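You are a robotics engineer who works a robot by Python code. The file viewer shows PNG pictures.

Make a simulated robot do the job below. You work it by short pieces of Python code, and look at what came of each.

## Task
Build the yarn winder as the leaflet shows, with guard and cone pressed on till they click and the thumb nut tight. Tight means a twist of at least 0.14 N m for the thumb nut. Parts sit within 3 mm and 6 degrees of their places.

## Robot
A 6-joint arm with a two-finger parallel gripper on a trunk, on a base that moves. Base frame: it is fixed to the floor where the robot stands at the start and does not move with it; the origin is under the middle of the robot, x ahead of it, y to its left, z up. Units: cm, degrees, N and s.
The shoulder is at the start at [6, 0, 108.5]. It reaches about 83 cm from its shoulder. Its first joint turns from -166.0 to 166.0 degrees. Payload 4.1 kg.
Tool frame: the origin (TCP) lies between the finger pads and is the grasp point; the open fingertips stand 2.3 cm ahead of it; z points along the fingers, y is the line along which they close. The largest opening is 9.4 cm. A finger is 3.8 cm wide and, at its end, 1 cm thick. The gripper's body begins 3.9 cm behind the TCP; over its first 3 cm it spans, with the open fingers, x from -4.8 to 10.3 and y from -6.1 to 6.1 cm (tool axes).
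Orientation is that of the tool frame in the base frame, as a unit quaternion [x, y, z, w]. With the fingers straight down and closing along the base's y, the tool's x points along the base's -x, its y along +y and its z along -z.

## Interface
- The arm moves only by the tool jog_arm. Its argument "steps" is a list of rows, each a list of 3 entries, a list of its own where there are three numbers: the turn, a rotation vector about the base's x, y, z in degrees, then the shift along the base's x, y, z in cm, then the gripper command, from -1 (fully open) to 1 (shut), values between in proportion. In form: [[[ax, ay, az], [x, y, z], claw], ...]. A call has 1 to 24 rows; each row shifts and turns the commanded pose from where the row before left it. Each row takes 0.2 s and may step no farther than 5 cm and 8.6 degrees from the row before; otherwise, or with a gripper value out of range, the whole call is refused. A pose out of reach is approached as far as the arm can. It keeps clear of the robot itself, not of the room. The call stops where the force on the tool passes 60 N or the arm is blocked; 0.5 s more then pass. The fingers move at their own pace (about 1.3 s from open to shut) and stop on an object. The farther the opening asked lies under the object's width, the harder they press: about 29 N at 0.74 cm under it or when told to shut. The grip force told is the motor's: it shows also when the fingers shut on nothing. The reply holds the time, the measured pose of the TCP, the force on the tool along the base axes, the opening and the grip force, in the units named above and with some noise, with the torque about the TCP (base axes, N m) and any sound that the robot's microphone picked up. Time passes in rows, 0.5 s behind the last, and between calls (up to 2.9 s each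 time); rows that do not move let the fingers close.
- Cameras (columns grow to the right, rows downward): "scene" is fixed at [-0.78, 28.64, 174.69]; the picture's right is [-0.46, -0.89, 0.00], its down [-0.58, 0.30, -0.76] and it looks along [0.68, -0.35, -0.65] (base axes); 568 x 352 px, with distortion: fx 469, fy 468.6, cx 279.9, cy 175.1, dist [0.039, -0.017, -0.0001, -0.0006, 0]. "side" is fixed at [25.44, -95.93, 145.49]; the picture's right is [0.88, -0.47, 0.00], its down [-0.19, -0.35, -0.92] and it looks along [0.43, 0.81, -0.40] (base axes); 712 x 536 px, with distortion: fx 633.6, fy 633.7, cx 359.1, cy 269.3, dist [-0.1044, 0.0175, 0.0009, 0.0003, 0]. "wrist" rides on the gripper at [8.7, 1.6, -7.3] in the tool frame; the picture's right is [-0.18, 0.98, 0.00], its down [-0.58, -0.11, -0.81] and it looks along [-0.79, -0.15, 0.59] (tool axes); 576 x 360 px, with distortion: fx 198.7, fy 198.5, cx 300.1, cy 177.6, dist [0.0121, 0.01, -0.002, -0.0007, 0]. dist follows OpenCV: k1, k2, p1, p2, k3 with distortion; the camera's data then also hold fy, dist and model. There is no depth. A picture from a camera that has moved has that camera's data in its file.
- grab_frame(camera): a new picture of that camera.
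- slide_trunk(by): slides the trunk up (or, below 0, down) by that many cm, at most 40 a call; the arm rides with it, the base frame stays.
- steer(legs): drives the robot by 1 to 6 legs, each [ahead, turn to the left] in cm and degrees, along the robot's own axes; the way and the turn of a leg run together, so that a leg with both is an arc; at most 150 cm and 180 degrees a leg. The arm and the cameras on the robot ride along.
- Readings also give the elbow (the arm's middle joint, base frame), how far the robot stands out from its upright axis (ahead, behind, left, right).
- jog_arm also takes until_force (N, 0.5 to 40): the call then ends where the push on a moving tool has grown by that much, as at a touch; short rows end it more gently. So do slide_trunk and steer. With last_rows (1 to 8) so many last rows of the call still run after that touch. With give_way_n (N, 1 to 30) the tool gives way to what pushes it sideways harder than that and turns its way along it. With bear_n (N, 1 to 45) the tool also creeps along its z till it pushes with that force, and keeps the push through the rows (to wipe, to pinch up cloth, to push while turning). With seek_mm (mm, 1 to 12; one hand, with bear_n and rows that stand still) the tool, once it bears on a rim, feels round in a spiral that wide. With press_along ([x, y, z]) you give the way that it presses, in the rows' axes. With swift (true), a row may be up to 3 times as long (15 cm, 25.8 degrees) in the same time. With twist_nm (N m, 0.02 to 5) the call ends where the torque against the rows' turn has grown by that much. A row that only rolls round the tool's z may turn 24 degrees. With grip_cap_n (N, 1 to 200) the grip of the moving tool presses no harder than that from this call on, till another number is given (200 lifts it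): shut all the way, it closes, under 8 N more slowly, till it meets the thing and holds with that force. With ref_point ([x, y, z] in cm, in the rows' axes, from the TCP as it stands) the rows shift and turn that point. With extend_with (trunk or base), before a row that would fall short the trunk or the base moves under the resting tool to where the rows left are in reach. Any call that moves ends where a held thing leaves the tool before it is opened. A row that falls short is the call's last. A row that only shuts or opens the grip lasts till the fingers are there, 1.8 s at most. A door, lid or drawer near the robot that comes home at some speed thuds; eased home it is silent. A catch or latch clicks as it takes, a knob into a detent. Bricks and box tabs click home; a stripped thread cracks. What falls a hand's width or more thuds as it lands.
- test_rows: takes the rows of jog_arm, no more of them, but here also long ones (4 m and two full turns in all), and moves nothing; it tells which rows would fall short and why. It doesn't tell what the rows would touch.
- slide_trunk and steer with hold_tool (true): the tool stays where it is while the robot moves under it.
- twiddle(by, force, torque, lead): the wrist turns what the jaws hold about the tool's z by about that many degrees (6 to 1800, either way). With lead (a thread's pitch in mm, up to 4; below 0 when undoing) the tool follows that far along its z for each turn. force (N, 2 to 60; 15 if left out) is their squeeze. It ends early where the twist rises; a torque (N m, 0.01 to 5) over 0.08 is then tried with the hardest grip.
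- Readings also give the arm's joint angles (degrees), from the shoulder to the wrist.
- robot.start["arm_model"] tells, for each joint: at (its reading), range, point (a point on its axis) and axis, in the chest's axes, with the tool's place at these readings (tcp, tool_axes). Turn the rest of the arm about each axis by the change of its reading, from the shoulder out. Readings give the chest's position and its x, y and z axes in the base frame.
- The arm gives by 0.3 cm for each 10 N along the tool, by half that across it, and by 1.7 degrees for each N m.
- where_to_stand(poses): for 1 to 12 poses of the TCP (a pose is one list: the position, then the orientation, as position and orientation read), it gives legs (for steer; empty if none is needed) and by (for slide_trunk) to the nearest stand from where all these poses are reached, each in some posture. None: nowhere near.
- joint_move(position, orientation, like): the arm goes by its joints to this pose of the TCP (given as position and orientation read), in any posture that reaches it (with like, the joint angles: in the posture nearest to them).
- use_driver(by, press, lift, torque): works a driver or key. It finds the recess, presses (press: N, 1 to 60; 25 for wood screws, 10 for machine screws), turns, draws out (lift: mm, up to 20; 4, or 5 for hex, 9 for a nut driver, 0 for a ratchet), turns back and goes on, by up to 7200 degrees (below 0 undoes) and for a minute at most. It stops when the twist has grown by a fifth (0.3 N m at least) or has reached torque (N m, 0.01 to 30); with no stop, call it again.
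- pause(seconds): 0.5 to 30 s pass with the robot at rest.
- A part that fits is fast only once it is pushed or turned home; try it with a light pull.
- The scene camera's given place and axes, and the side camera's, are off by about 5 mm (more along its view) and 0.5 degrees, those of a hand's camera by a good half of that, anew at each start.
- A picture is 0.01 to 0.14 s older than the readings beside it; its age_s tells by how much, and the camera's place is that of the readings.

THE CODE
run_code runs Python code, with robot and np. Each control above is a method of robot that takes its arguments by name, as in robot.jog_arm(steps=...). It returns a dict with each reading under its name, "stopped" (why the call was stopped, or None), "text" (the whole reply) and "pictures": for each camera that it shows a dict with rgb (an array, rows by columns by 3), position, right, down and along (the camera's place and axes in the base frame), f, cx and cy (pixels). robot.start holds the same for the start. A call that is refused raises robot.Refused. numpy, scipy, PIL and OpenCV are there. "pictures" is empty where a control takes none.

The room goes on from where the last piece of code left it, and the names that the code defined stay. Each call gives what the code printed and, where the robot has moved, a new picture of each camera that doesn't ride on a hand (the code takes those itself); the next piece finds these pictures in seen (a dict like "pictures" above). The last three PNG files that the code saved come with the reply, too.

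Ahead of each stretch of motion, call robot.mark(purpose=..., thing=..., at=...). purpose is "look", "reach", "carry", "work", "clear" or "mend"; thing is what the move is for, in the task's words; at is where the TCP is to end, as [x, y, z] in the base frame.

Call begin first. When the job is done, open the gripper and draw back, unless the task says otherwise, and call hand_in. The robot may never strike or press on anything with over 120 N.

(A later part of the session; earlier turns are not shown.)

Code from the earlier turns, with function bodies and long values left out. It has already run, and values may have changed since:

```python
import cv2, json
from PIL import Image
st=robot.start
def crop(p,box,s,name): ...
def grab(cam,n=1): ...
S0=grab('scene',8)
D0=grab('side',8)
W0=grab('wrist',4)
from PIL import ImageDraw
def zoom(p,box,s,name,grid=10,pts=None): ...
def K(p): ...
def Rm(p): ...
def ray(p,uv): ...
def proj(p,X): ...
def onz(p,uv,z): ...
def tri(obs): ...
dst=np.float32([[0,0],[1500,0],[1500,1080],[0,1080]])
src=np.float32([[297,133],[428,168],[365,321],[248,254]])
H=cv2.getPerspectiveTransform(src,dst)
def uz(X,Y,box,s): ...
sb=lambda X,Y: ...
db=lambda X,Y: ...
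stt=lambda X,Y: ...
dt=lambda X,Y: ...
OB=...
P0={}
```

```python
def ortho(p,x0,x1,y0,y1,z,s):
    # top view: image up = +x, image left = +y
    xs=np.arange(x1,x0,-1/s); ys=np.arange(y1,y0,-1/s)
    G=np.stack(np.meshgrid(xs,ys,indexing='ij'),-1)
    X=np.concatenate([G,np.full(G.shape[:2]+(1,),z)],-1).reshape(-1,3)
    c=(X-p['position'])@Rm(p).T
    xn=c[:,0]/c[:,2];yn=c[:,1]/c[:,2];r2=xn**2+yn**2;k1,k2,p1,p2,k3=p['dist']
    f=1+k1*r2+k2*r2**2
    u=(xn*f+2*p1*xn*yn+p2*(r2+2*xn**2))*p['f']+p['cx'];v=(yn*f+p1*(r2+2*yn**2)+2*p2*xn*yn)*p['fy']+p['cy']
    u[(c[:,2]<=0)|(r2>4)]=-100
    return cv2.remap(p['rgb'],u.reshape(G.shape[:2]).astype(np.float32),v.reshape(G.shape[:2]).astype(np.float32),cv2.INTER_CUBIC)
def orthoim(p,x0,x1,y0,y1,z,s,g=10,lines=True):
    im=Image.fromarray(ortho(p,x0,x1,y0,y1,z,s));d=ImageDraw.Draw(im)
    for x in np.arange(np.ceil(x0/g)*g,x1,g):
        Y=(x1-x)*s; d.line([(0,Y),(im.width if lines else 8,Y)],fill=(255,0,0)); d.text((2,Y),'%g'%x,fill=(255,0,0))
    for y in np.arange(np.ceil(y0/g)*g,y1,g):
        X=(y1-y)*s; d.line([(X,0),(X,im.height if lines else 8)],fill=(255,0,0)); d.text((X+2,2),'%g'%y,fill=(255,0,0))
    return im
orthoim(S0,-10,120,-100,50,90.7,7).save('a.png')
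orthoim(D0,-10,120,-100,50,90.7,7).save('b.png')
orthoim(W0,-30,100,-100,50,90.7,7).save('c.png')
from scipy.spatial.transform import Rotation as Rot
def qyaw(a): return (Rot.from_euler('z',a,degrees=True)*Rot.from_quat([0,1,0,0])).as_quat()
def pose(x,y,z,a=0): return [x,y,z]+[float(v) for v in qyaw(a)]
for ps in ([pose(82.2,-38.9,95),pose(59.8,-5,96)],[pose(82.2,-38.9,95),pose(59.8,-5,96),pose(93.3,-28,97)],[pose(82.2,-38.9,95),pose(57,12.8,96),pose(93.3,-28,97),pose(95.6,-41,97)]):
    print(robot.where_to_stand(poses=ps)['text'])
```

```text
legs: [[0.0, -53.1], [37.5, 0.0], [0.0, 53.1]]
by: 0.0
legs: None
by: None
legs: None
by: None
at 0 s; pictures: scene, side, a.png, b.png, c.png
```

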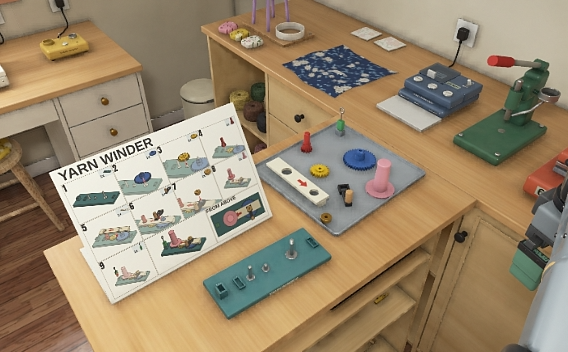

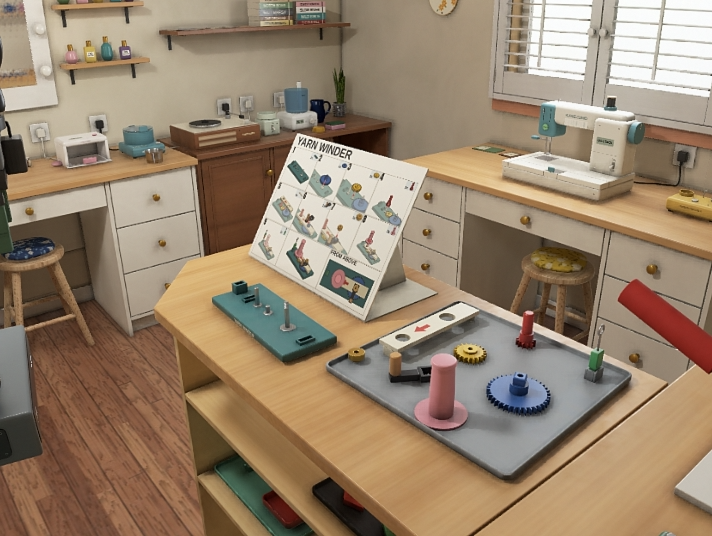

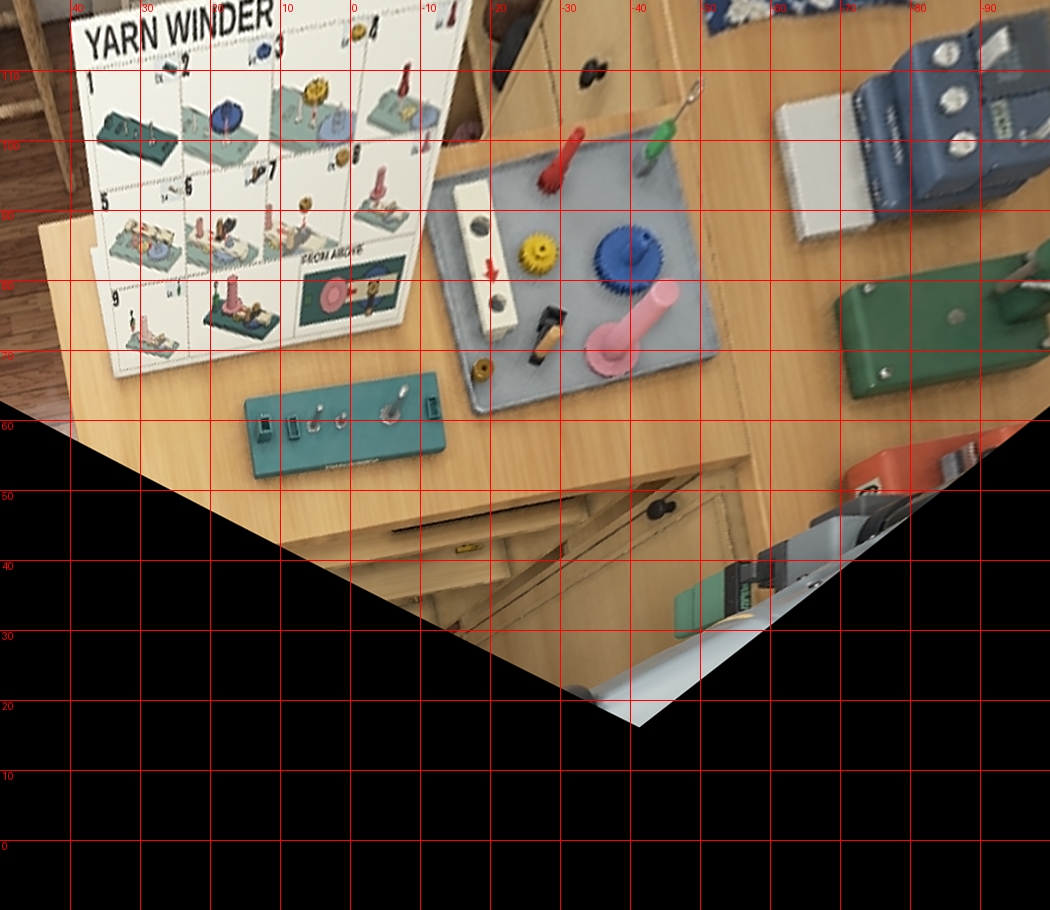

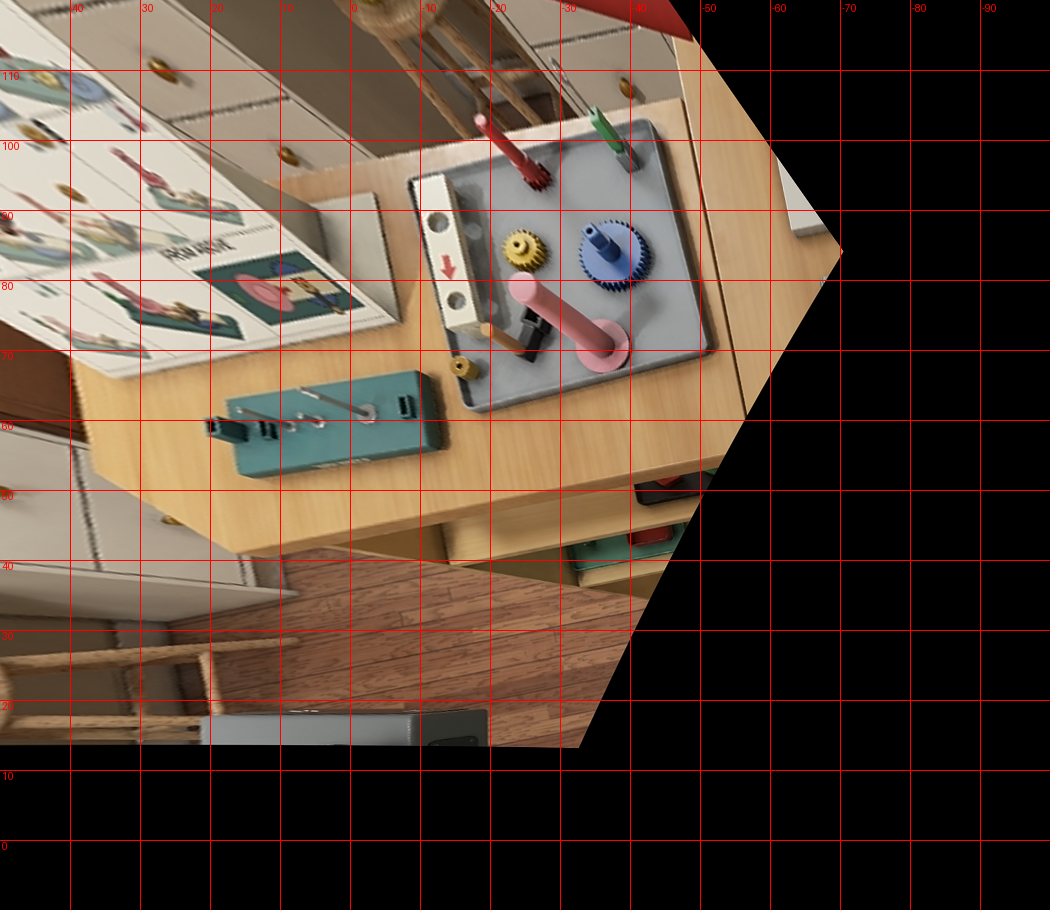

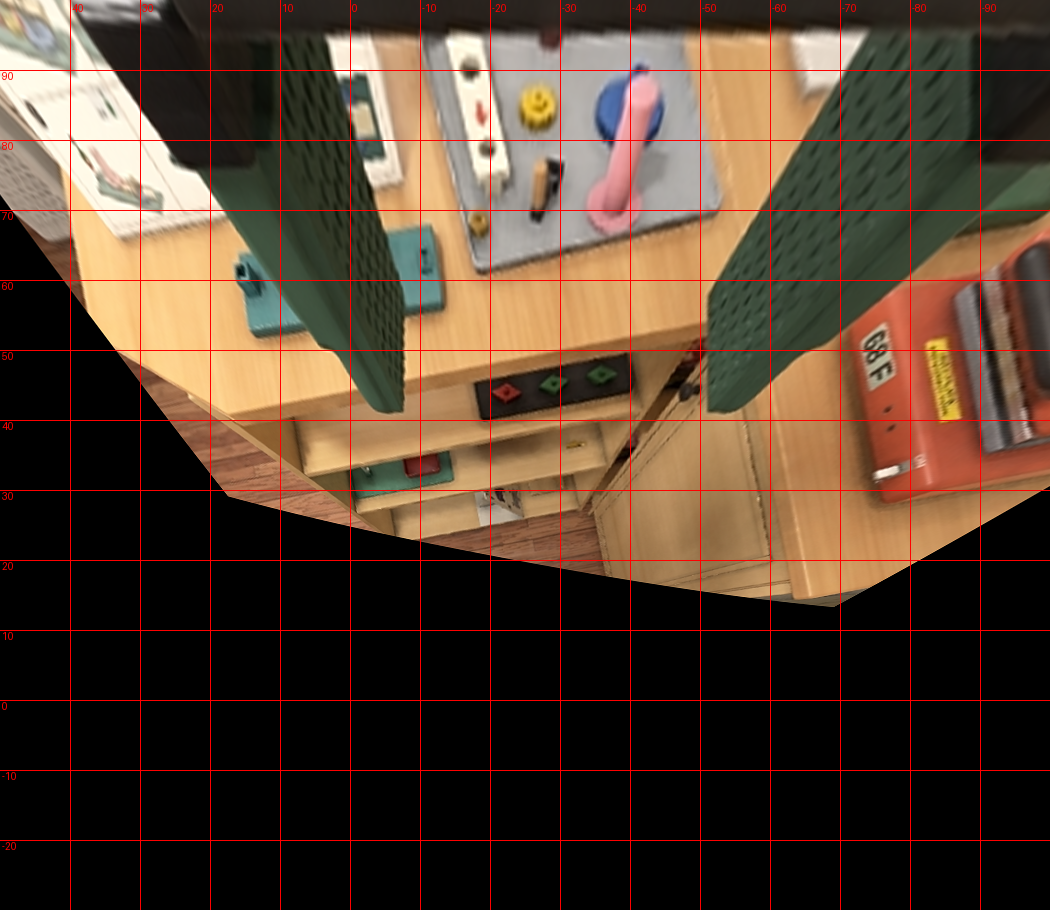

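```python
S1=grab('scene',16); D1=grab('side',16)
def side_by(ims,name):
    W=sum(i.width for i in ims);Hh=max(i.height for i in ims)
    o=Image.new('RGB',(W,Hh));x=0
    for i in ims:o.paste(i,(x,0));x+=i.width
    o.save(name)
def zim(p,box,s,grid=10,pts=None):
    zoom(p,box,s,'/tmp/_z.png',grid,pts);return Image.open('/tmp/_z.png').copy()
side_by([zim(S1,(328,103,354,141),22,5),zim(D1,(576,318,614,386),13,5)],'a.png')
side_by([zim(S1,(295,127,318,156),24,5),zim(D1,(510,305,542,352),17,5)],'b.png')
side_by([zim(S1,(340,143,380,174),17,5),zim(D1,(483,366,555,418),11,5)],'c.png')
for i in range(3):
    g=robot.grab_frame(camera='wrist'); print(g['text'],g['taken'],g['pictures']['wrist']['position'],g['pictures']['wrist']['along'].tolist())
import os;print(os.listdir('.'))
```

```text
taken  [ 11.09 -21.96 132.13] [0.792, -0.1497, -0.5919]
taken  [ 11.09 -21.96 132.13] [0.792, -0.1497, -0.5919]
taken  [ 11.09 -21.96 132.13] [0.792, -0.1497, -0.5919]
['now.json', '.link', '.new', 'a.png', '.mark', 'c.png', '.shown', 'printed.txt', 'pics', 'b.png']
at 0 s; pictures: b.png, _z.png, c.png
```

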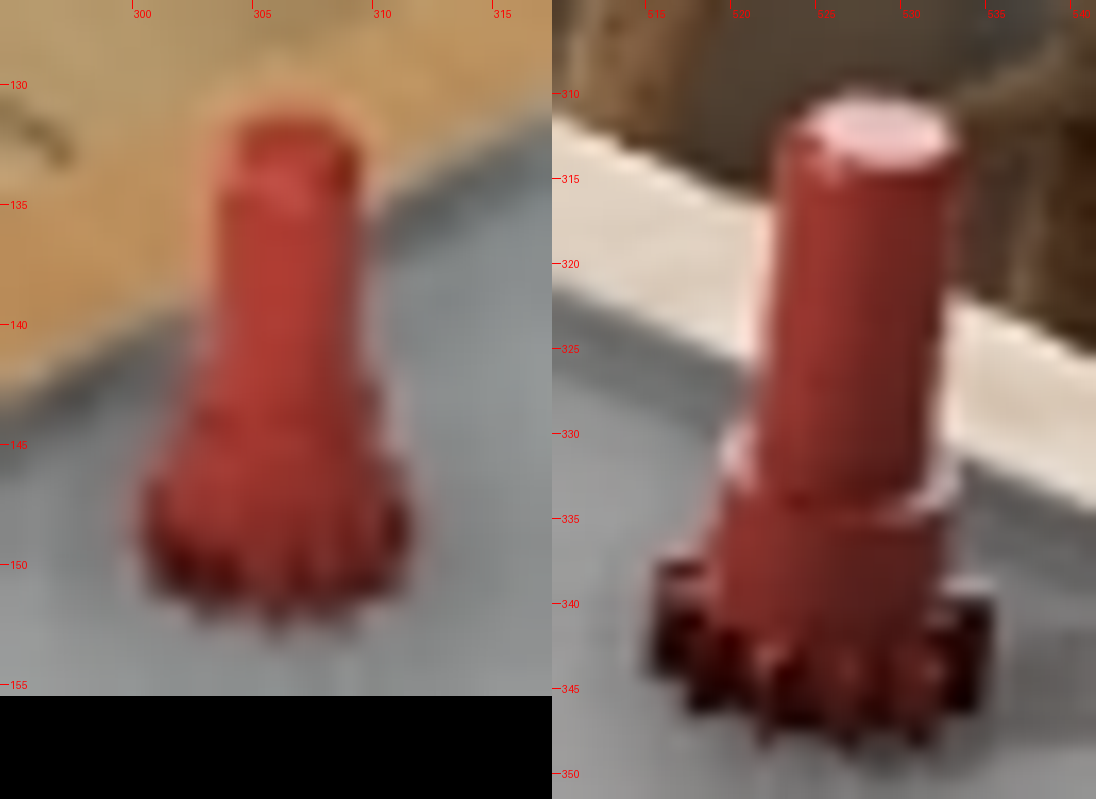

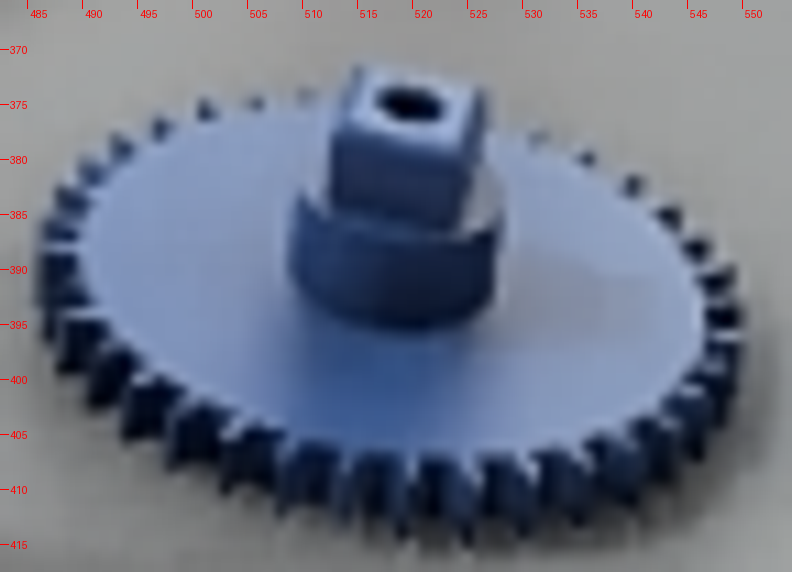

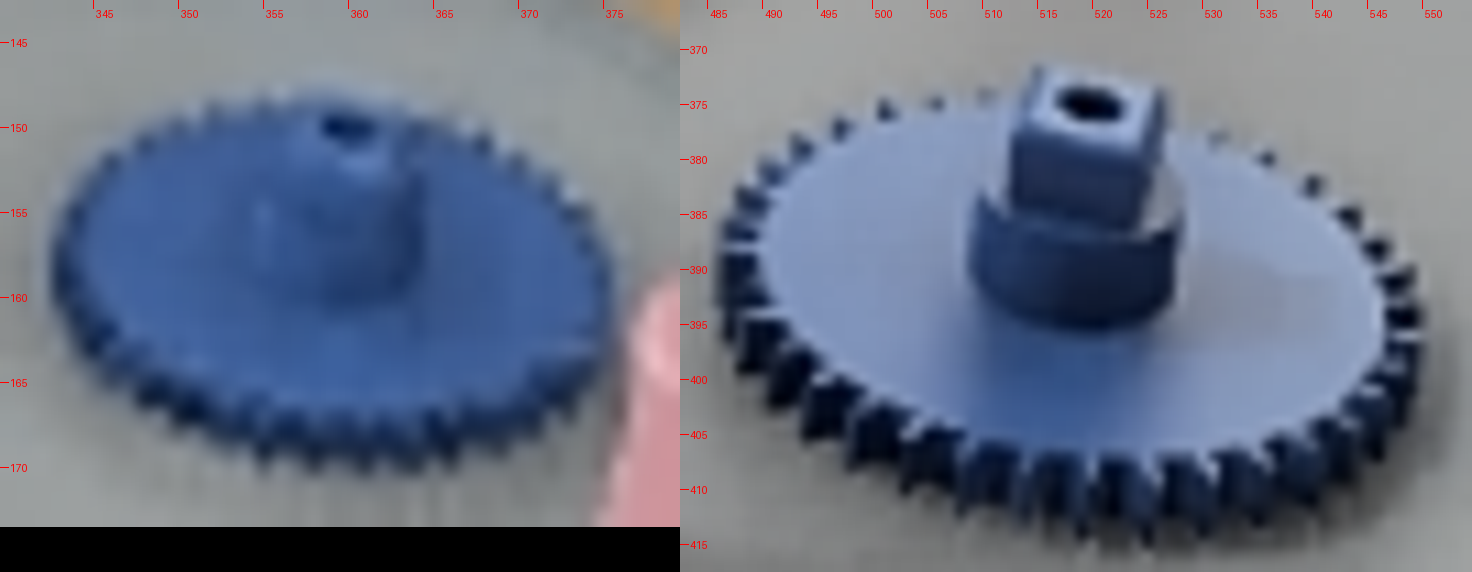

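```python
def zim(p,box,s,grid=10,pts=None,gamma=1):
    a=p['rgb'] if isinstance(p,dict) else p
    if gamma!=1: a=(255*(a/255.)**gamma).astype(np.uint8)
    im=Image.fromarray(a).crop(box)
    im=im.resize((int(im.width*s),int(im.height*s)),Image.BICUBIC)
    d=ImageDraw.Draw(im)
    if grid:
        for x in range((box[0]//grid+1)*grid,box[2],grid):
            X=(x+.5-box[0])*s; d.line([(X,0),(X,8)],fill=(255,0,0)); d.text((X+2,8),str(x),fill=(255,0,0))
        for y in range((box[1]//grid+1)*grid,box[3],grid):
            Y=(y+.5-box[1])*s; d.line([(0,Y),(8,Y)],fill=(255,0,0)); d.text((10,Y-5),str(y),fill=(255,0,0))
    if pts is not None:
        for (x,y) in pts:
            X=(x+.5-box[0])*s;Y=(y+.5-box[1])*s
            d.ellipse([X-1.2,Y-1.2,X+1.2,Y+1.2],fill=(255,0,255))
    return im
side_by([zim(S1,(328,103,354,141),22,5),zim(D1,(576,318,614,386),13,5)],'a.png')
side_by([orthoim(D1,79,85,-42,-36,94.85,80,1,False),orthoim(D1,92.5,98.5,-44,-38,96.29,80,1,False),orthoim(D1,92.5,98.5,-44,-38,91,80,1,False)],'b.png')
```

```text
at 0 s; pictures: a.png, b.png
```

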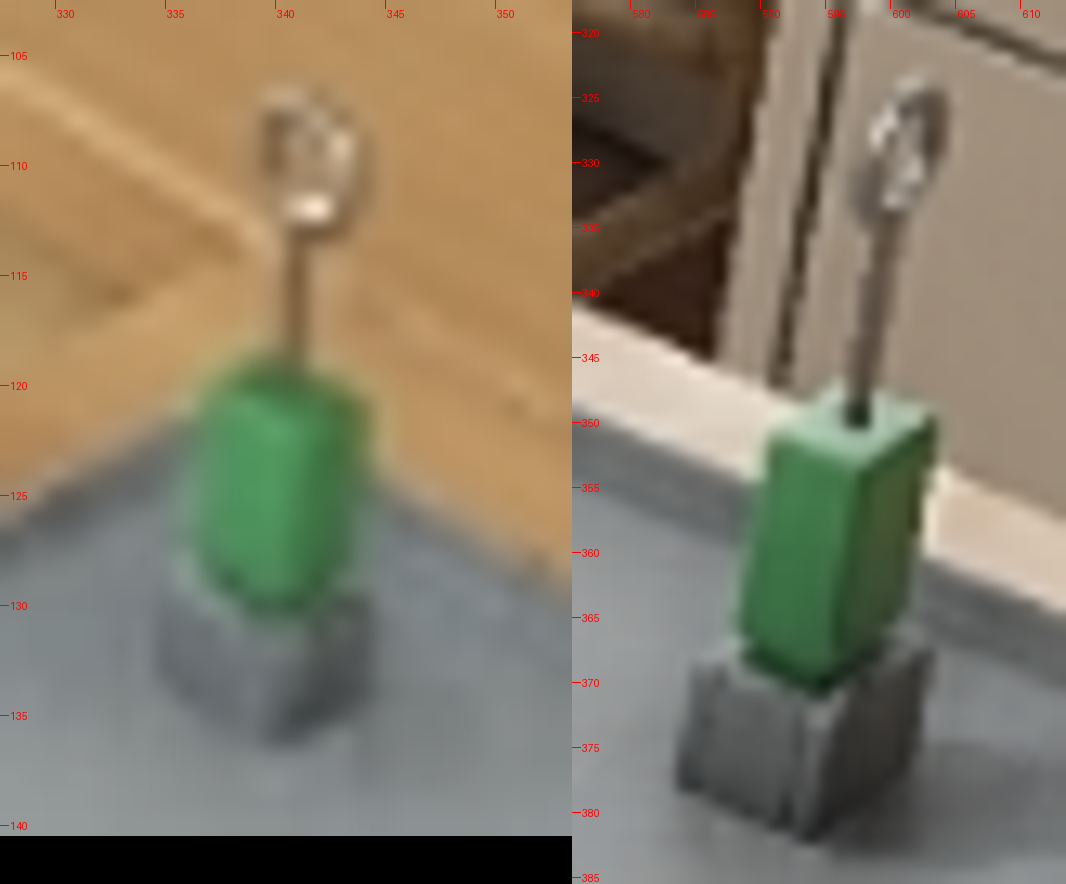

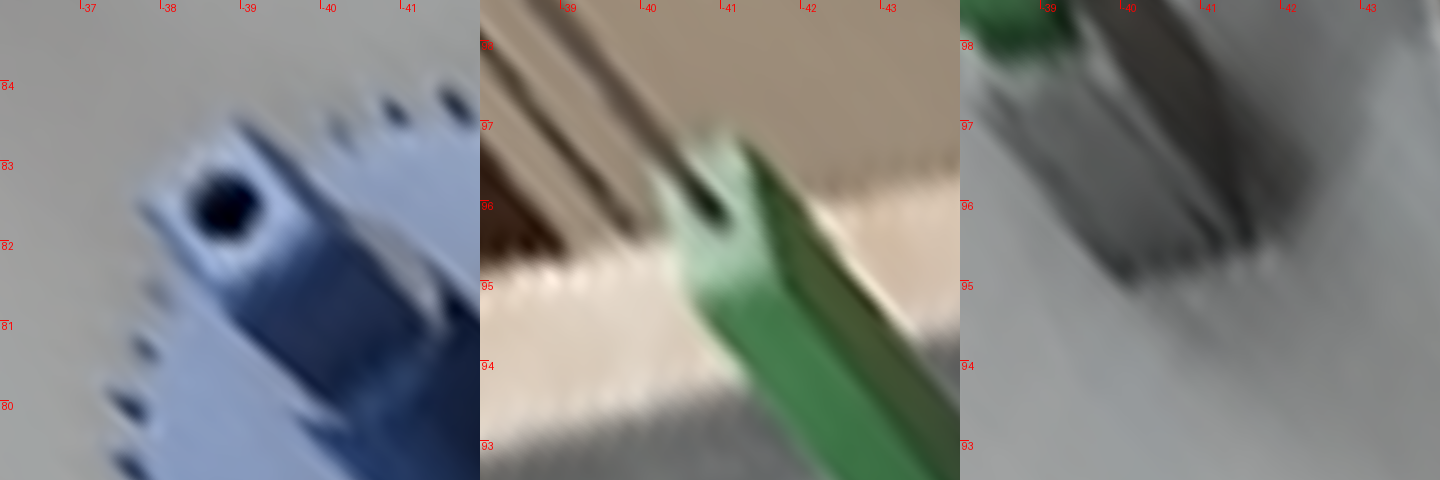

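```python
ta=np.radians(11.0); U=np.array([np.cos(ta),np.sin(ta)]);V=np.array([-np.sin(ta),np.cos(ta)])
for uv in [(474,200),(400,253),(330,303),(265,350)]:
    X=onz(S1,np.array(uv,float),90.7); print('scene edge',X,X[:2]@U,X[:2]@V)
for uv in [(155,311),(250,395),(405,535),(665,384),(480,530)]:
    X=onz(D1,np.array(uv,float),90.7); print('side edge',X,X[:2]@U,X[:2]@V)
def simlegs(x,y,h,legs):
    out=[]
    for s,t in legs:
        for i in range(100):
            h+=t/200; x+=s/100*np.cos(np.radians(h)); y+=s/100*np.sin(np.radians(h)); h+=t/200
            c,sn=np.cos(np.radians(h)),np.sin(np.radians(h))
            C=np.array([[x+a*c-b*sn,y+a*sn+b*c] for a in(-25.5,25.5) for b in(-27.1,27.1)])
            out.append(((C@U).max(),(C@V).min()))
    out=np.array(out); return (x,y,h),np.array([x,y])@U,np.array([x,y])@V,out[:,0].max(),out[:,1].min()
print(simlegs(0.09,-0.18,-0.1,[[0,-79],[20,0],[15.7,90],[5.5,0]]))
def show(r):
    print({k:r[k] for k in r if k in('time','position','orientation','wrist_force','wrist_torque','grip_width','grip_force','joint angles','robot x, y, heading','stopped')})
robot.mark(purpose='reach',thing='blue gear',at=[82.2,-38.9,96.0])
r=robot.steer(legs=[[0,-79]]);print(r['text'])
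W=grab('wrist');Image.fromarray(W['rgb']).resize((1152,720)).save('a.png')
```

```text
scene edge [ 55.22 -56.32  90.7 ] 43.454129614001154 -65.8229656301095
scene edge [ 49.65 -28.22  90.7 ] 43.35501610297268 -37.172128574504846
scene edge [45.49 -6.76 90.7 ] 43.36918748501709 -15.315428781745693
scene edge [42.24  9.84 90.7 ] 43.34064166204182 1.5986385560480607
side edge [41.03 15.05 90.7 ] 43.14925743461539 6.945680647926328
side edge [ 48.01 -19.26  90.7 ] 43.453797914650636 -28.062106308521003
side edge [ 54.17 -52.99  90.7 ] 43.06863331010605 -62.351838154370796
side edge [105.32 -47.31  90.7 ] 94.3548844675353 -66.53981594159698
side edge [ 61.94 -56.44  90.7 ] 50.02970329738185 -67.22369039982055
((np.float64(20.977406925002533), np.float64(-26.703844007918228), 10.900000000000192), np.float64(15.496659227982917), np.float64(-30.215897121683255), np.float64(41.04391878798751), np.float64(-65.22533775059162))
time: 3.7
position: [-20.0, -23.39, 124.8]
orientation: [0.647, 0.763, 0.0, 0.0]
wrist_force: [0.5, 0.5, -0.2]
wrist_torque: [-0.01, -0.01, -0.02]
grip_width: 9.39
grip_force: 0.1
joint angles: [59.7, -18.4, 0.0, 109.0, 0.0, 89.4, -59.7]
elbow: [5.87, -1.66, 139.21]
trunk travel left (down, up): [-51.5, 7.5]
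robot x, y, heading: [0.21, 0.15, -80.4]
stands out: [26.3, 26.3, 27.1, 29.7]
chest position: [0.04, -0.12, 108.51]
chest axes: [[0.1638, -0.9865, 0.0], [0.9865, 0.1638, 0.0], [0.0, 0.0, 1.0]]
at 4 s; pictures: scene, side, a.png
```

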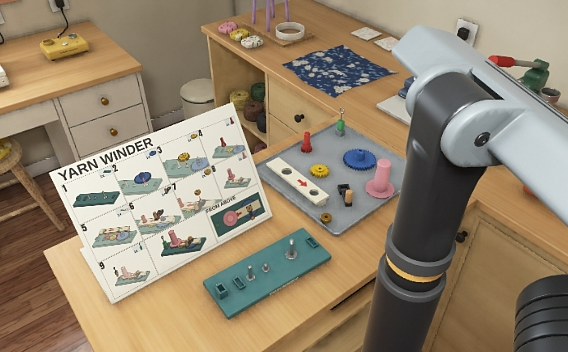

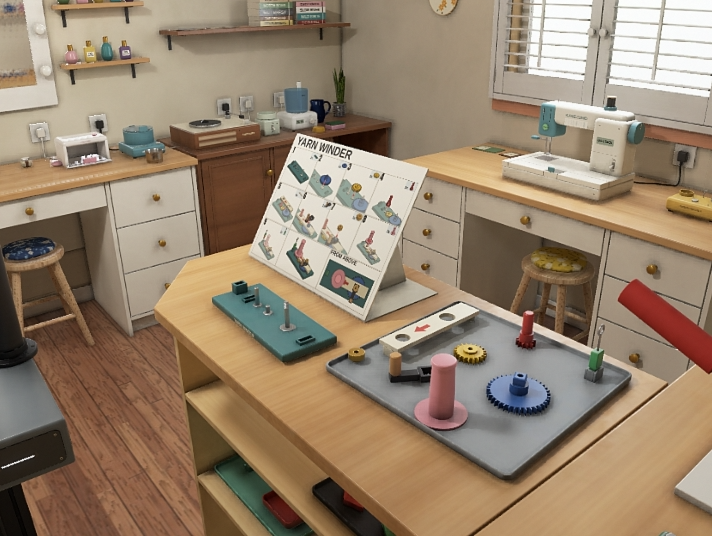

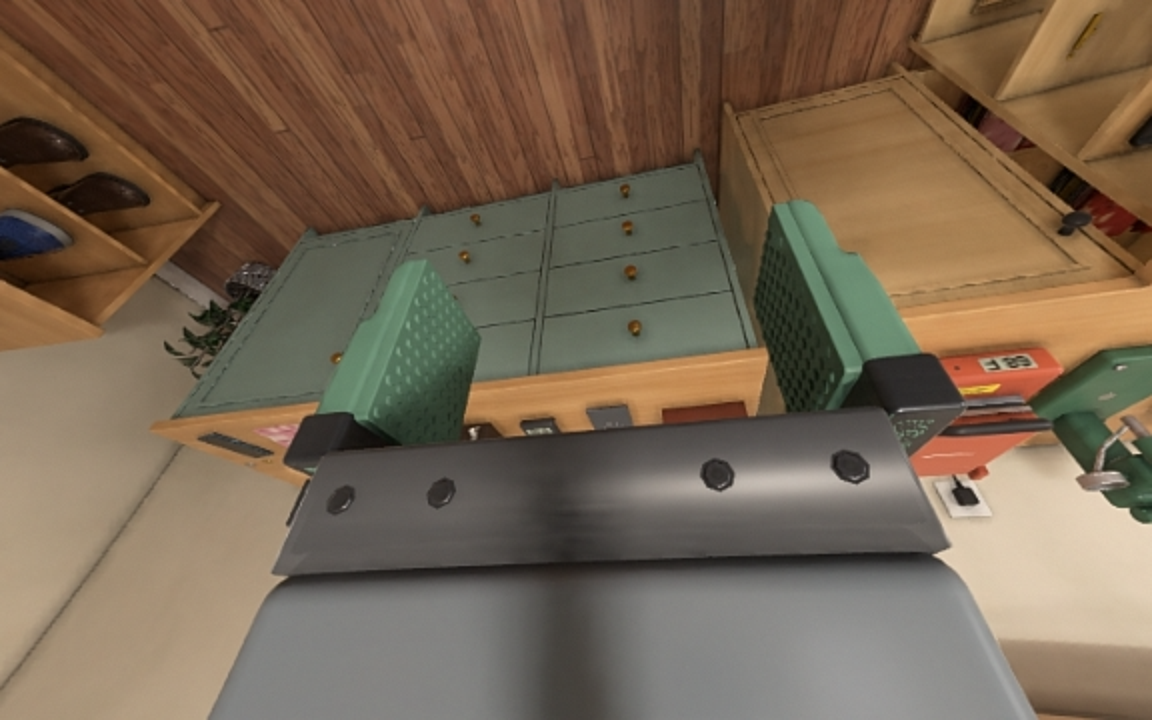

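```python
legs=[[20.5,0],[15.9,90.6],[5.4,0]]
print(simlegs(0.21,0.15,-80.4,legs))
r=robot.steer(legs=legs);print(r['text'])
W1=grab('wrist',2);Image.fromarray(W1['rgb']).resize((1152,720)).save('a.png')
R1=r
```

```text
((np.float64(20.638570044725032), np.float64(-27.326153378972418), 10.200000000000276), np.float64(15.045305509643658), np.float64(-30.762119792101995), np.float64(40.92119495907163), np.float64(-65.696289786666))
time: 9.7
position: [43.27, -48.54, 124.81]
orientation: [-0.068, 0.998, 0.0, 0.001]
wrist_force: [-1.2, -0.2, -0.2]
wrist_torque: [0.01, -0.05, -0.01]
grip_width: 9.39
grip_force: 0.0
joint angles: [59.6, -18.3, 0.0, 109.0, 0.0, 89.4, -59.6]
elbow: [22.52, -21.85, 139.38]
trunk travel left (down, up): [-51.5, 7.5]
robot x, y, heading: [20.48, -27.78, 7.7]
stands out: [25.6, 25.8, 27.0, 29.7]
chest position: [20.47, -28.0, 108.57]
chest axes: [[0.9908, 0.1353, 0.0011], [-0.1353, 0.9908, 0.0], [-0.0011, -0.0002, 1.0]]
at 10 s; pictures: scene, side, a.png
```

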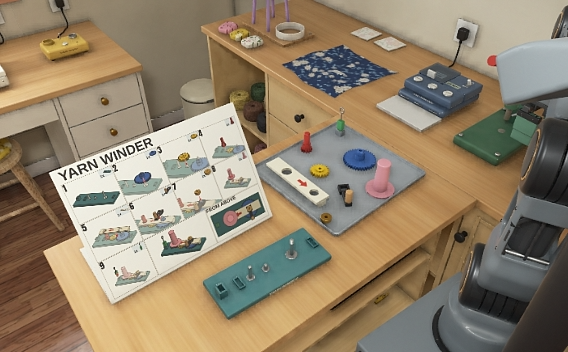

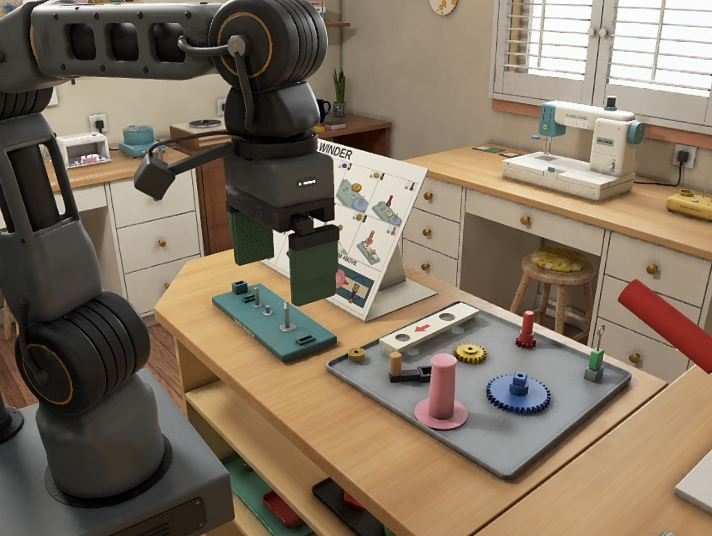

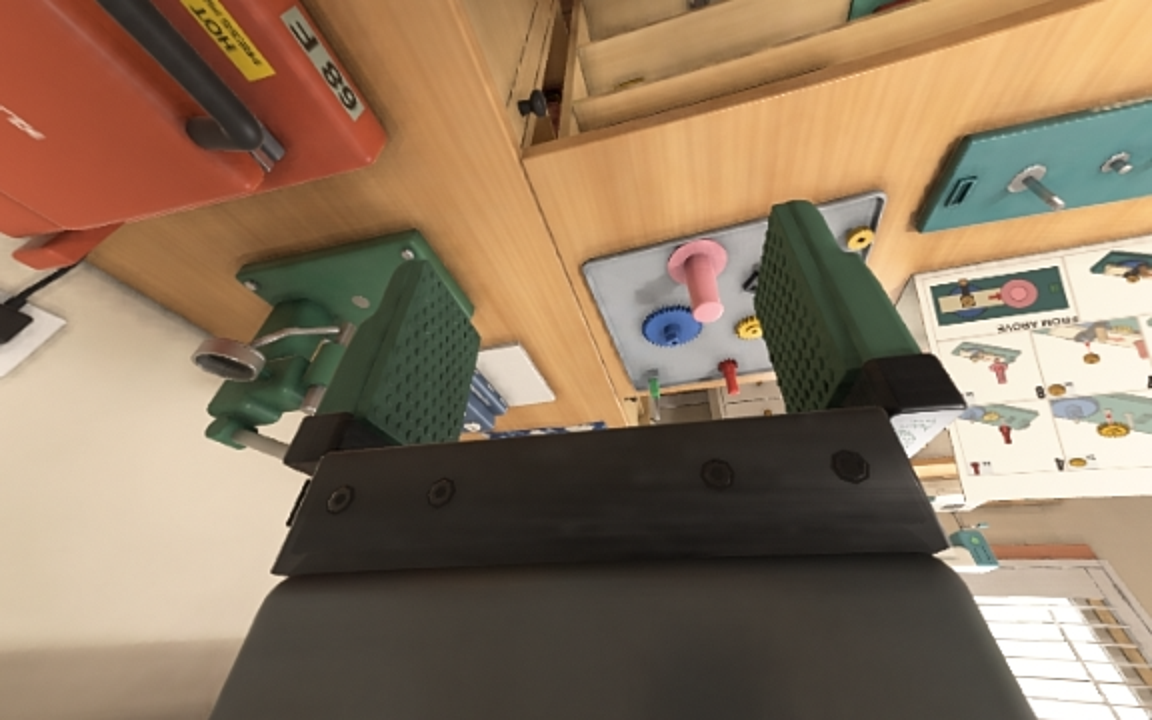

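```python
from scipy.spatial.transform import Slerp
Sg=grab('scene',4);Dg=grab('side',4)
RD=Rot.from_quat([0,1,0,0])
def ori(yaw,lean=0):
    # lean>0: fingers point away from the camera side
    return Rot.from_euler('z',yaw,degrees=True)*Rot.from_euler('y',-lean,degrees=True)*RD
def claw(w): return float(np.clip(1-2*w/9.4,-1,1))
ST={'r':R1,'claw':-1.0}
def cur():
    r=ST['r'];return np.array(r['position'],float),Rot.from_quat(r['orientation'])
def yawlean(R):
    M=R.as_matrix();y=M[:,1];yaw=np.degrees(np.arctan2(-y[0],y[1]))
    e=(ori(yaw).inv()*R).as_rotvec(degrees=True)
    return round(yaw,2),round(-e[1],2),round(e[0],2)
def plan(wps,R1_=None,c1=None,vmax=4.0,wmax=7.5,start=None,rwin=(0,1),cwin=(0,1),n=None,blend=3.0):
    p0,R0=start if start else cur()
    pts=[p0]+[np.array(w,float) for w in wps]
    # rounded corners
    path=[pts[0]]
    for i in range(1,len(pts)-1):
        a,b,c=pts[i-1],pts[i],pts[i+1]
        la,lc=np.linalg.norm(a-b),np.linalg.norm(c-b)
        A=b+(a-b)/la*min(blend,la*(.5 if i>1 else .7));C=b+(c-b)/lc*min(blend,lc*(.5 if i<len(pts)-2 else .7))
        for t in np.linspace(0,1,12): path.append((1-t)**2*A+2*t*(1-t)*b+t*t*C)
    path.append(pts[-1]);path=np.array(path)
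    s=np.r_[0,np.cumsum(np.linalg.norm(np.diff(path,axis=0),axis=1))]+np.arange(len(path))*1e-9
    if R1_ is None:R1_=R0
    rv=(R1_*R0.inv()).as_rotvec(degrees=True)
    c0=ST['claw'];c1=c0 if c1 is None else c1
    def ease(t,a=.25):
        t=np.clip(t,0,1);v=1/(1-a)
        return np.where(t<a,v*t*t/(2*a),np.where(t>1-a,1-v*(1-t)**2/(2*a),v*(t-a/2)))
    for N in ([n] if n else range(2,80)):
        t=np.linspace(0,1,N+1);e=ease(t)
        P=np.stack([np.interp(e*s[-1],s,path[:,k]) for k in range(3)],1)
        fr=ease((t-rwin[0])/(rwin[1]-rwin[0]),.15)
        if np.linalg.norm(np.diff(P,axis=0),axis=1).max()<=vmax and np.diff(fr).max()*np.linalg.norm(rv)<=wmax:break
    fc=np.clip((t-cwin[0])/(cwin[1]-cwin[0]),0,1)
    return [[(rv*(fr[i+1]-fr[i])).tolist(),(P[i+1]-P[i]).tolist(),float(c0+(c1-c0)*fc[i+1])] for i in range(N)]
def jog(rows,quiet=False,**kw):
    for i in range(0,len(rows),24):
        r=robot.jog_arm(steps=rows[i:i+24],**kw);ST['r']=r;ST['claw']=rows[i:i+24][-1][2]
        if r['stopped']:break
    if not quiet: rep(r)
    return r
def rep(r):
    skip=('elbow','trunk travel','robot x','stands out','chest','orientation')
    print(' | '.join(l for l in r['text'].split('\n') if not l.startswith(skip)),'| yaw,lean,roll',yawlean(Rot.from_quat(r['orientation'])))
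WS=[]
def wshot(tag,n=3):
    p=grab('wrist',n);p['tcp'],p['R']=cur();p['tag']=tag;p['w']=ST['r']['grip_width'];WS.append(p);return p
W1['tcp'],W1['R']=cur();W1['tag']='stand';WS.append(W1)
W0['tcp'],W0['R']=np.array(st['position']),Rot.from_quat(st['orientation']);W0['tag']='start';WS.append(W0)
rows=plan([[78,-40,108],[82.2,-38.9,101.5]],ori(40),claw(4.5),vmax=4.5,blend=8)
print(len(rows),robot.test_rows(steps=rows)['text'])
for tgt,R in [([93.3,-28,97.5],ori(0,18)),([93.3,-28,104],ori(0,18)),([95.6,-41,97],ori(14,30)),([95.6,-41,101],ori(14,30)),([95.6,-41,97],ori(14,38))]:
    print(robot.test_rows(steps=plan([tgt],R))['text'])
zim(Dg,(120,90,360,320),5).save('a.png')
```

```text
14 every row is in reach
every row is in reach
every row is in reach
every row is in reach
every row is in reach
every row is in reach
at 10 s; pictures: scene, side, a.png
```

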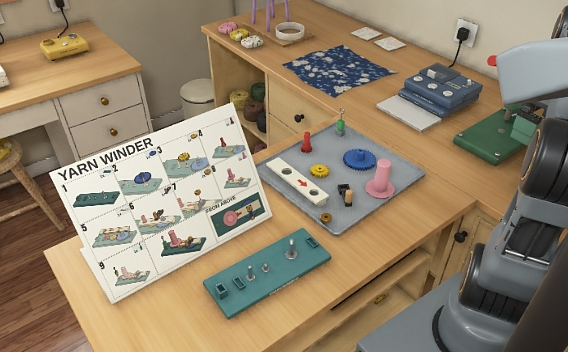

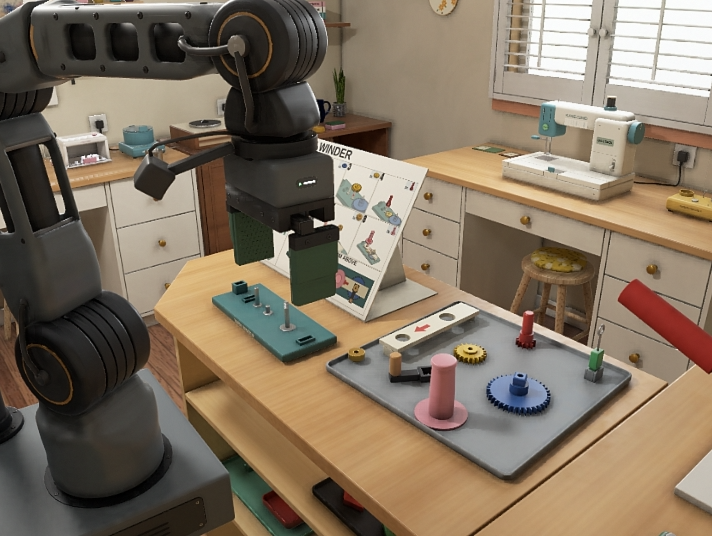

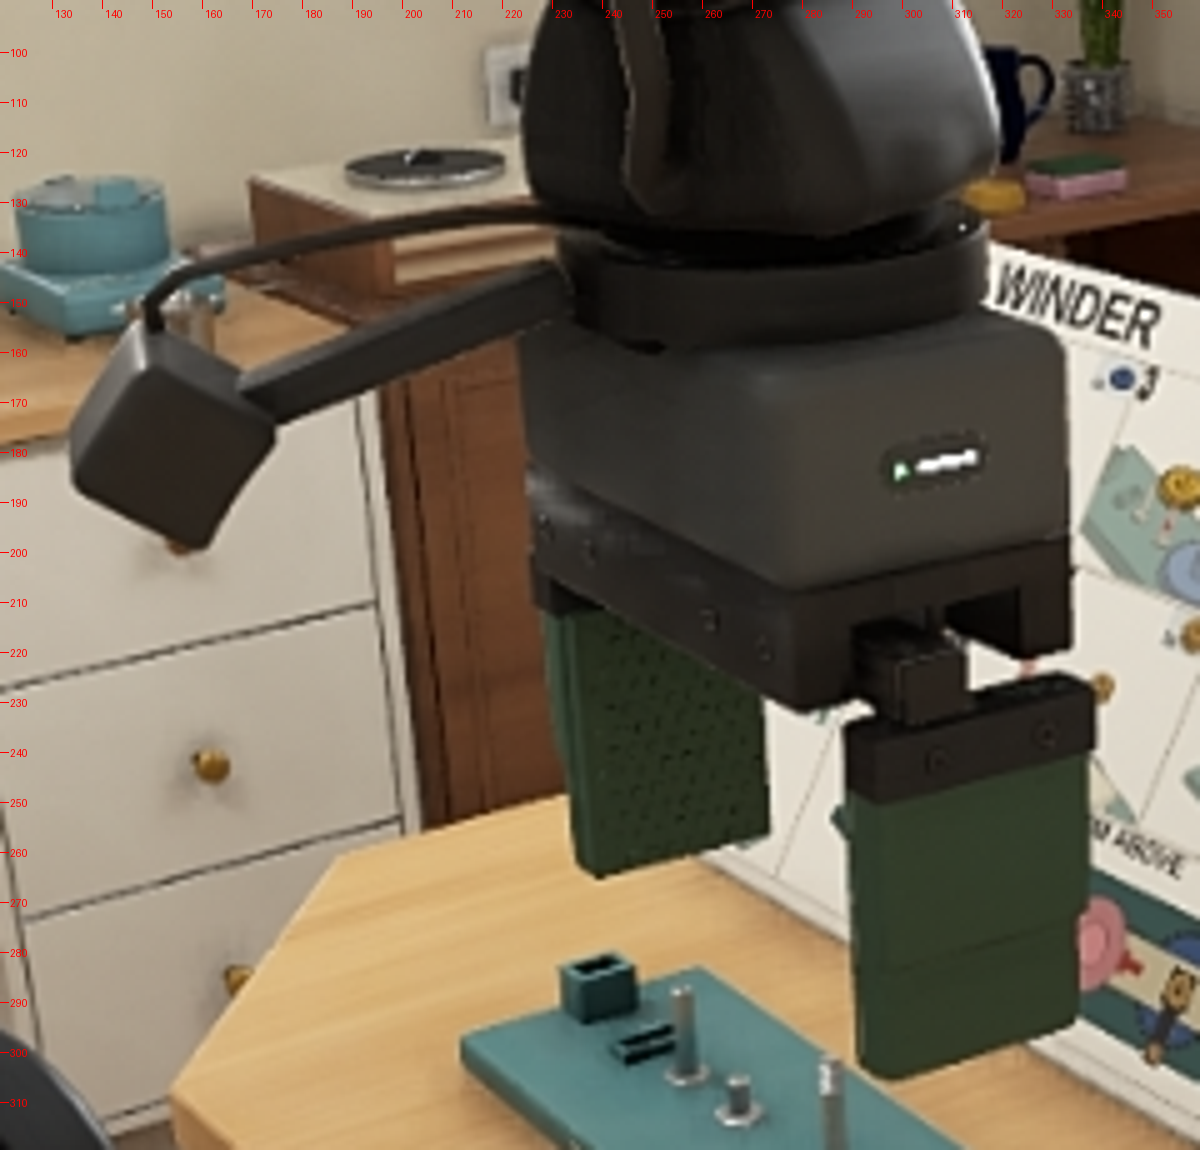

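```python
robot.mark(purpose='reach',thing='blue gear',at=[82.2,-38.9,96.0])
r=jog(rows)
Wb=wshot('hover blue',4)
zim(Wb,(0,0,576,360),2.5,50).save('a.png')
```

```text
time: 12.9 | position: [82.38, -38.7, 101.49] | wrist_force: [0.4, 0.3, 0.4] | wrist_torque: [-0.03, 0.02, 0.01] | grip_width: 4.51 | grip_force: 0.1 | joint angles: [19.5, 44.6, 0.0, 66.8, -0.3, 68.8, -51.6] | joints allow a turn about the tool's z of: [220.0, -120.0] | yaw,lean,roll (np.float64(40.13), np.float64(-0.4), np.float64(0.1))
at 13 s; pictures: scene, side, a.png
```

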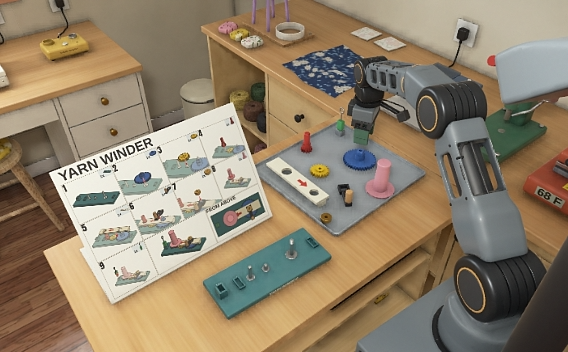

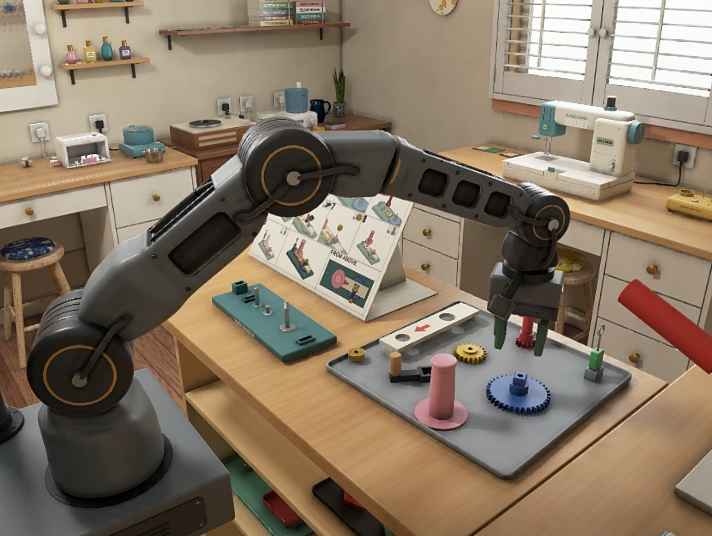

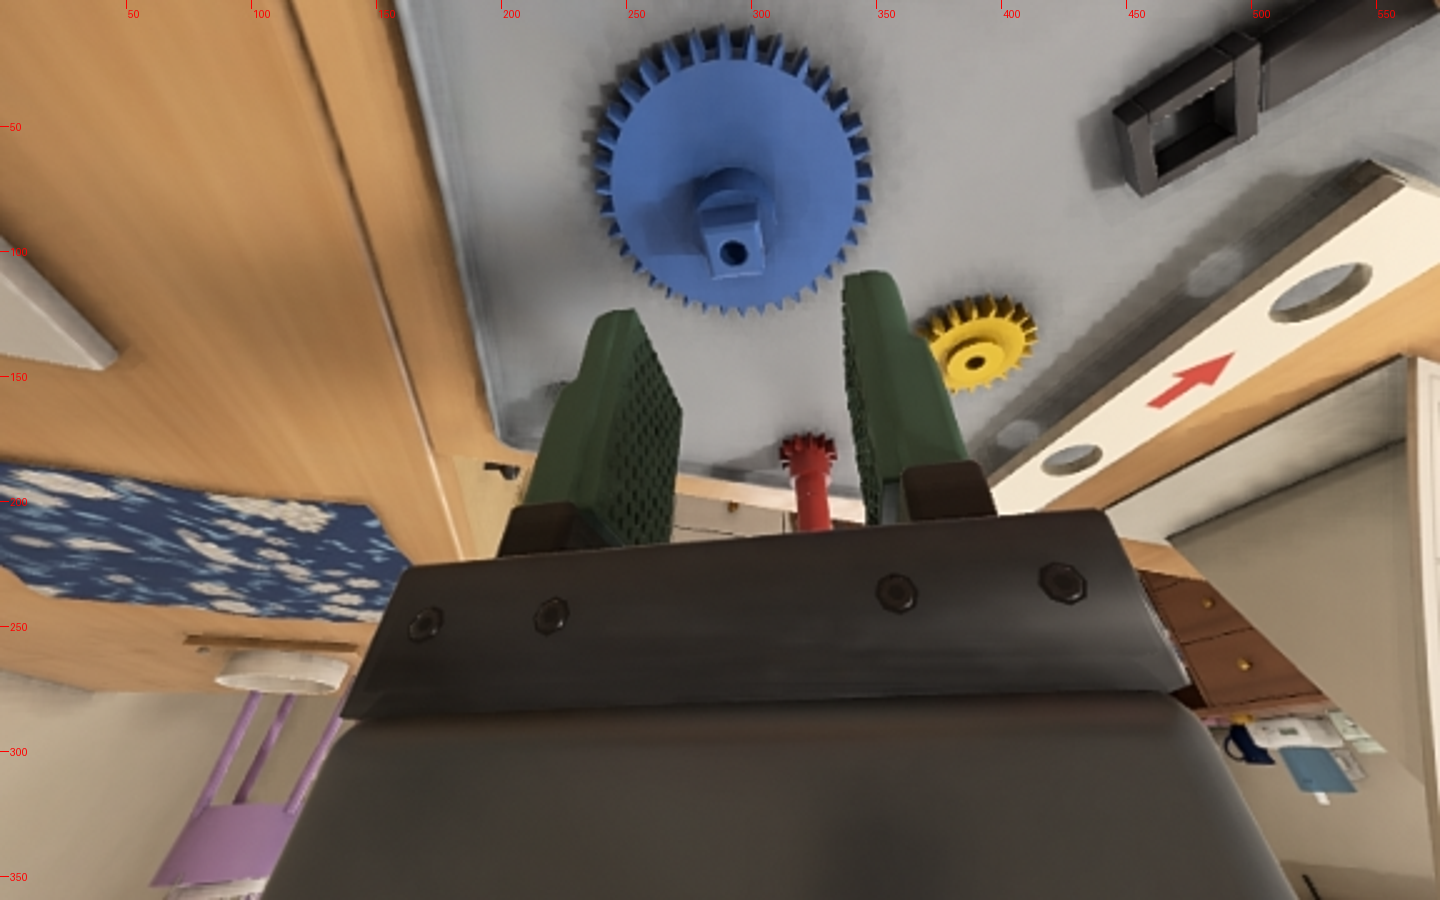

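```python
def toolcam(p):
    # camera pose in the tool frame
    Ri=p['R'].inv()
    return Ri.apply(p['position']-p['tcp']),Ri.apply(Rm(p))
for p in WS: print(p['tag'],toolcam(p)[0],np.round(toolcam(p)[1],4).tolist())
def tpts(p,L): return proj(p,p['tcp']+p['R'].apply(np.array(L,float)))
def fing(w): return [[x,s*w/2,z] for x in(1.9,-1.9) for s in(1,-1) for z in (2.3,-2.3)]
zim(Wb,(195,90,405,230),7,10,tpts(Wb,fing(4.51)),.6).save('a.png')
zim(W1,(135,90,490,260),4,10,tpts(W1,fing(9.39)),.6).save('b.png')
zim(Wb,(230,0,360,135),9,10,None,.7).save('c.png')
```

```text
stand [ 8.64  1.49 -7.28] [[-0.1844, 0.9829, 0.0011], [-0.5832, -0.1085, -0.8051], [-0.7911, -0.1492, 0.5932]]
start [ 8.56  1.58 -7.32] [[-0.1843, 0.9829, 0.0039], [-0.582, -0.106, -0.8062], [-0.792, -0.1509, 0.5916]]
hover blue [ 8.74  1.49 -7.33] [[-0.1872, 0.9823, -0.001], [-0.5818, -0.1118, -0.8057], [-0.7915, -0.1504, 0.5923]]
at 13 s; pictures: a.png, b.png, c.png
```

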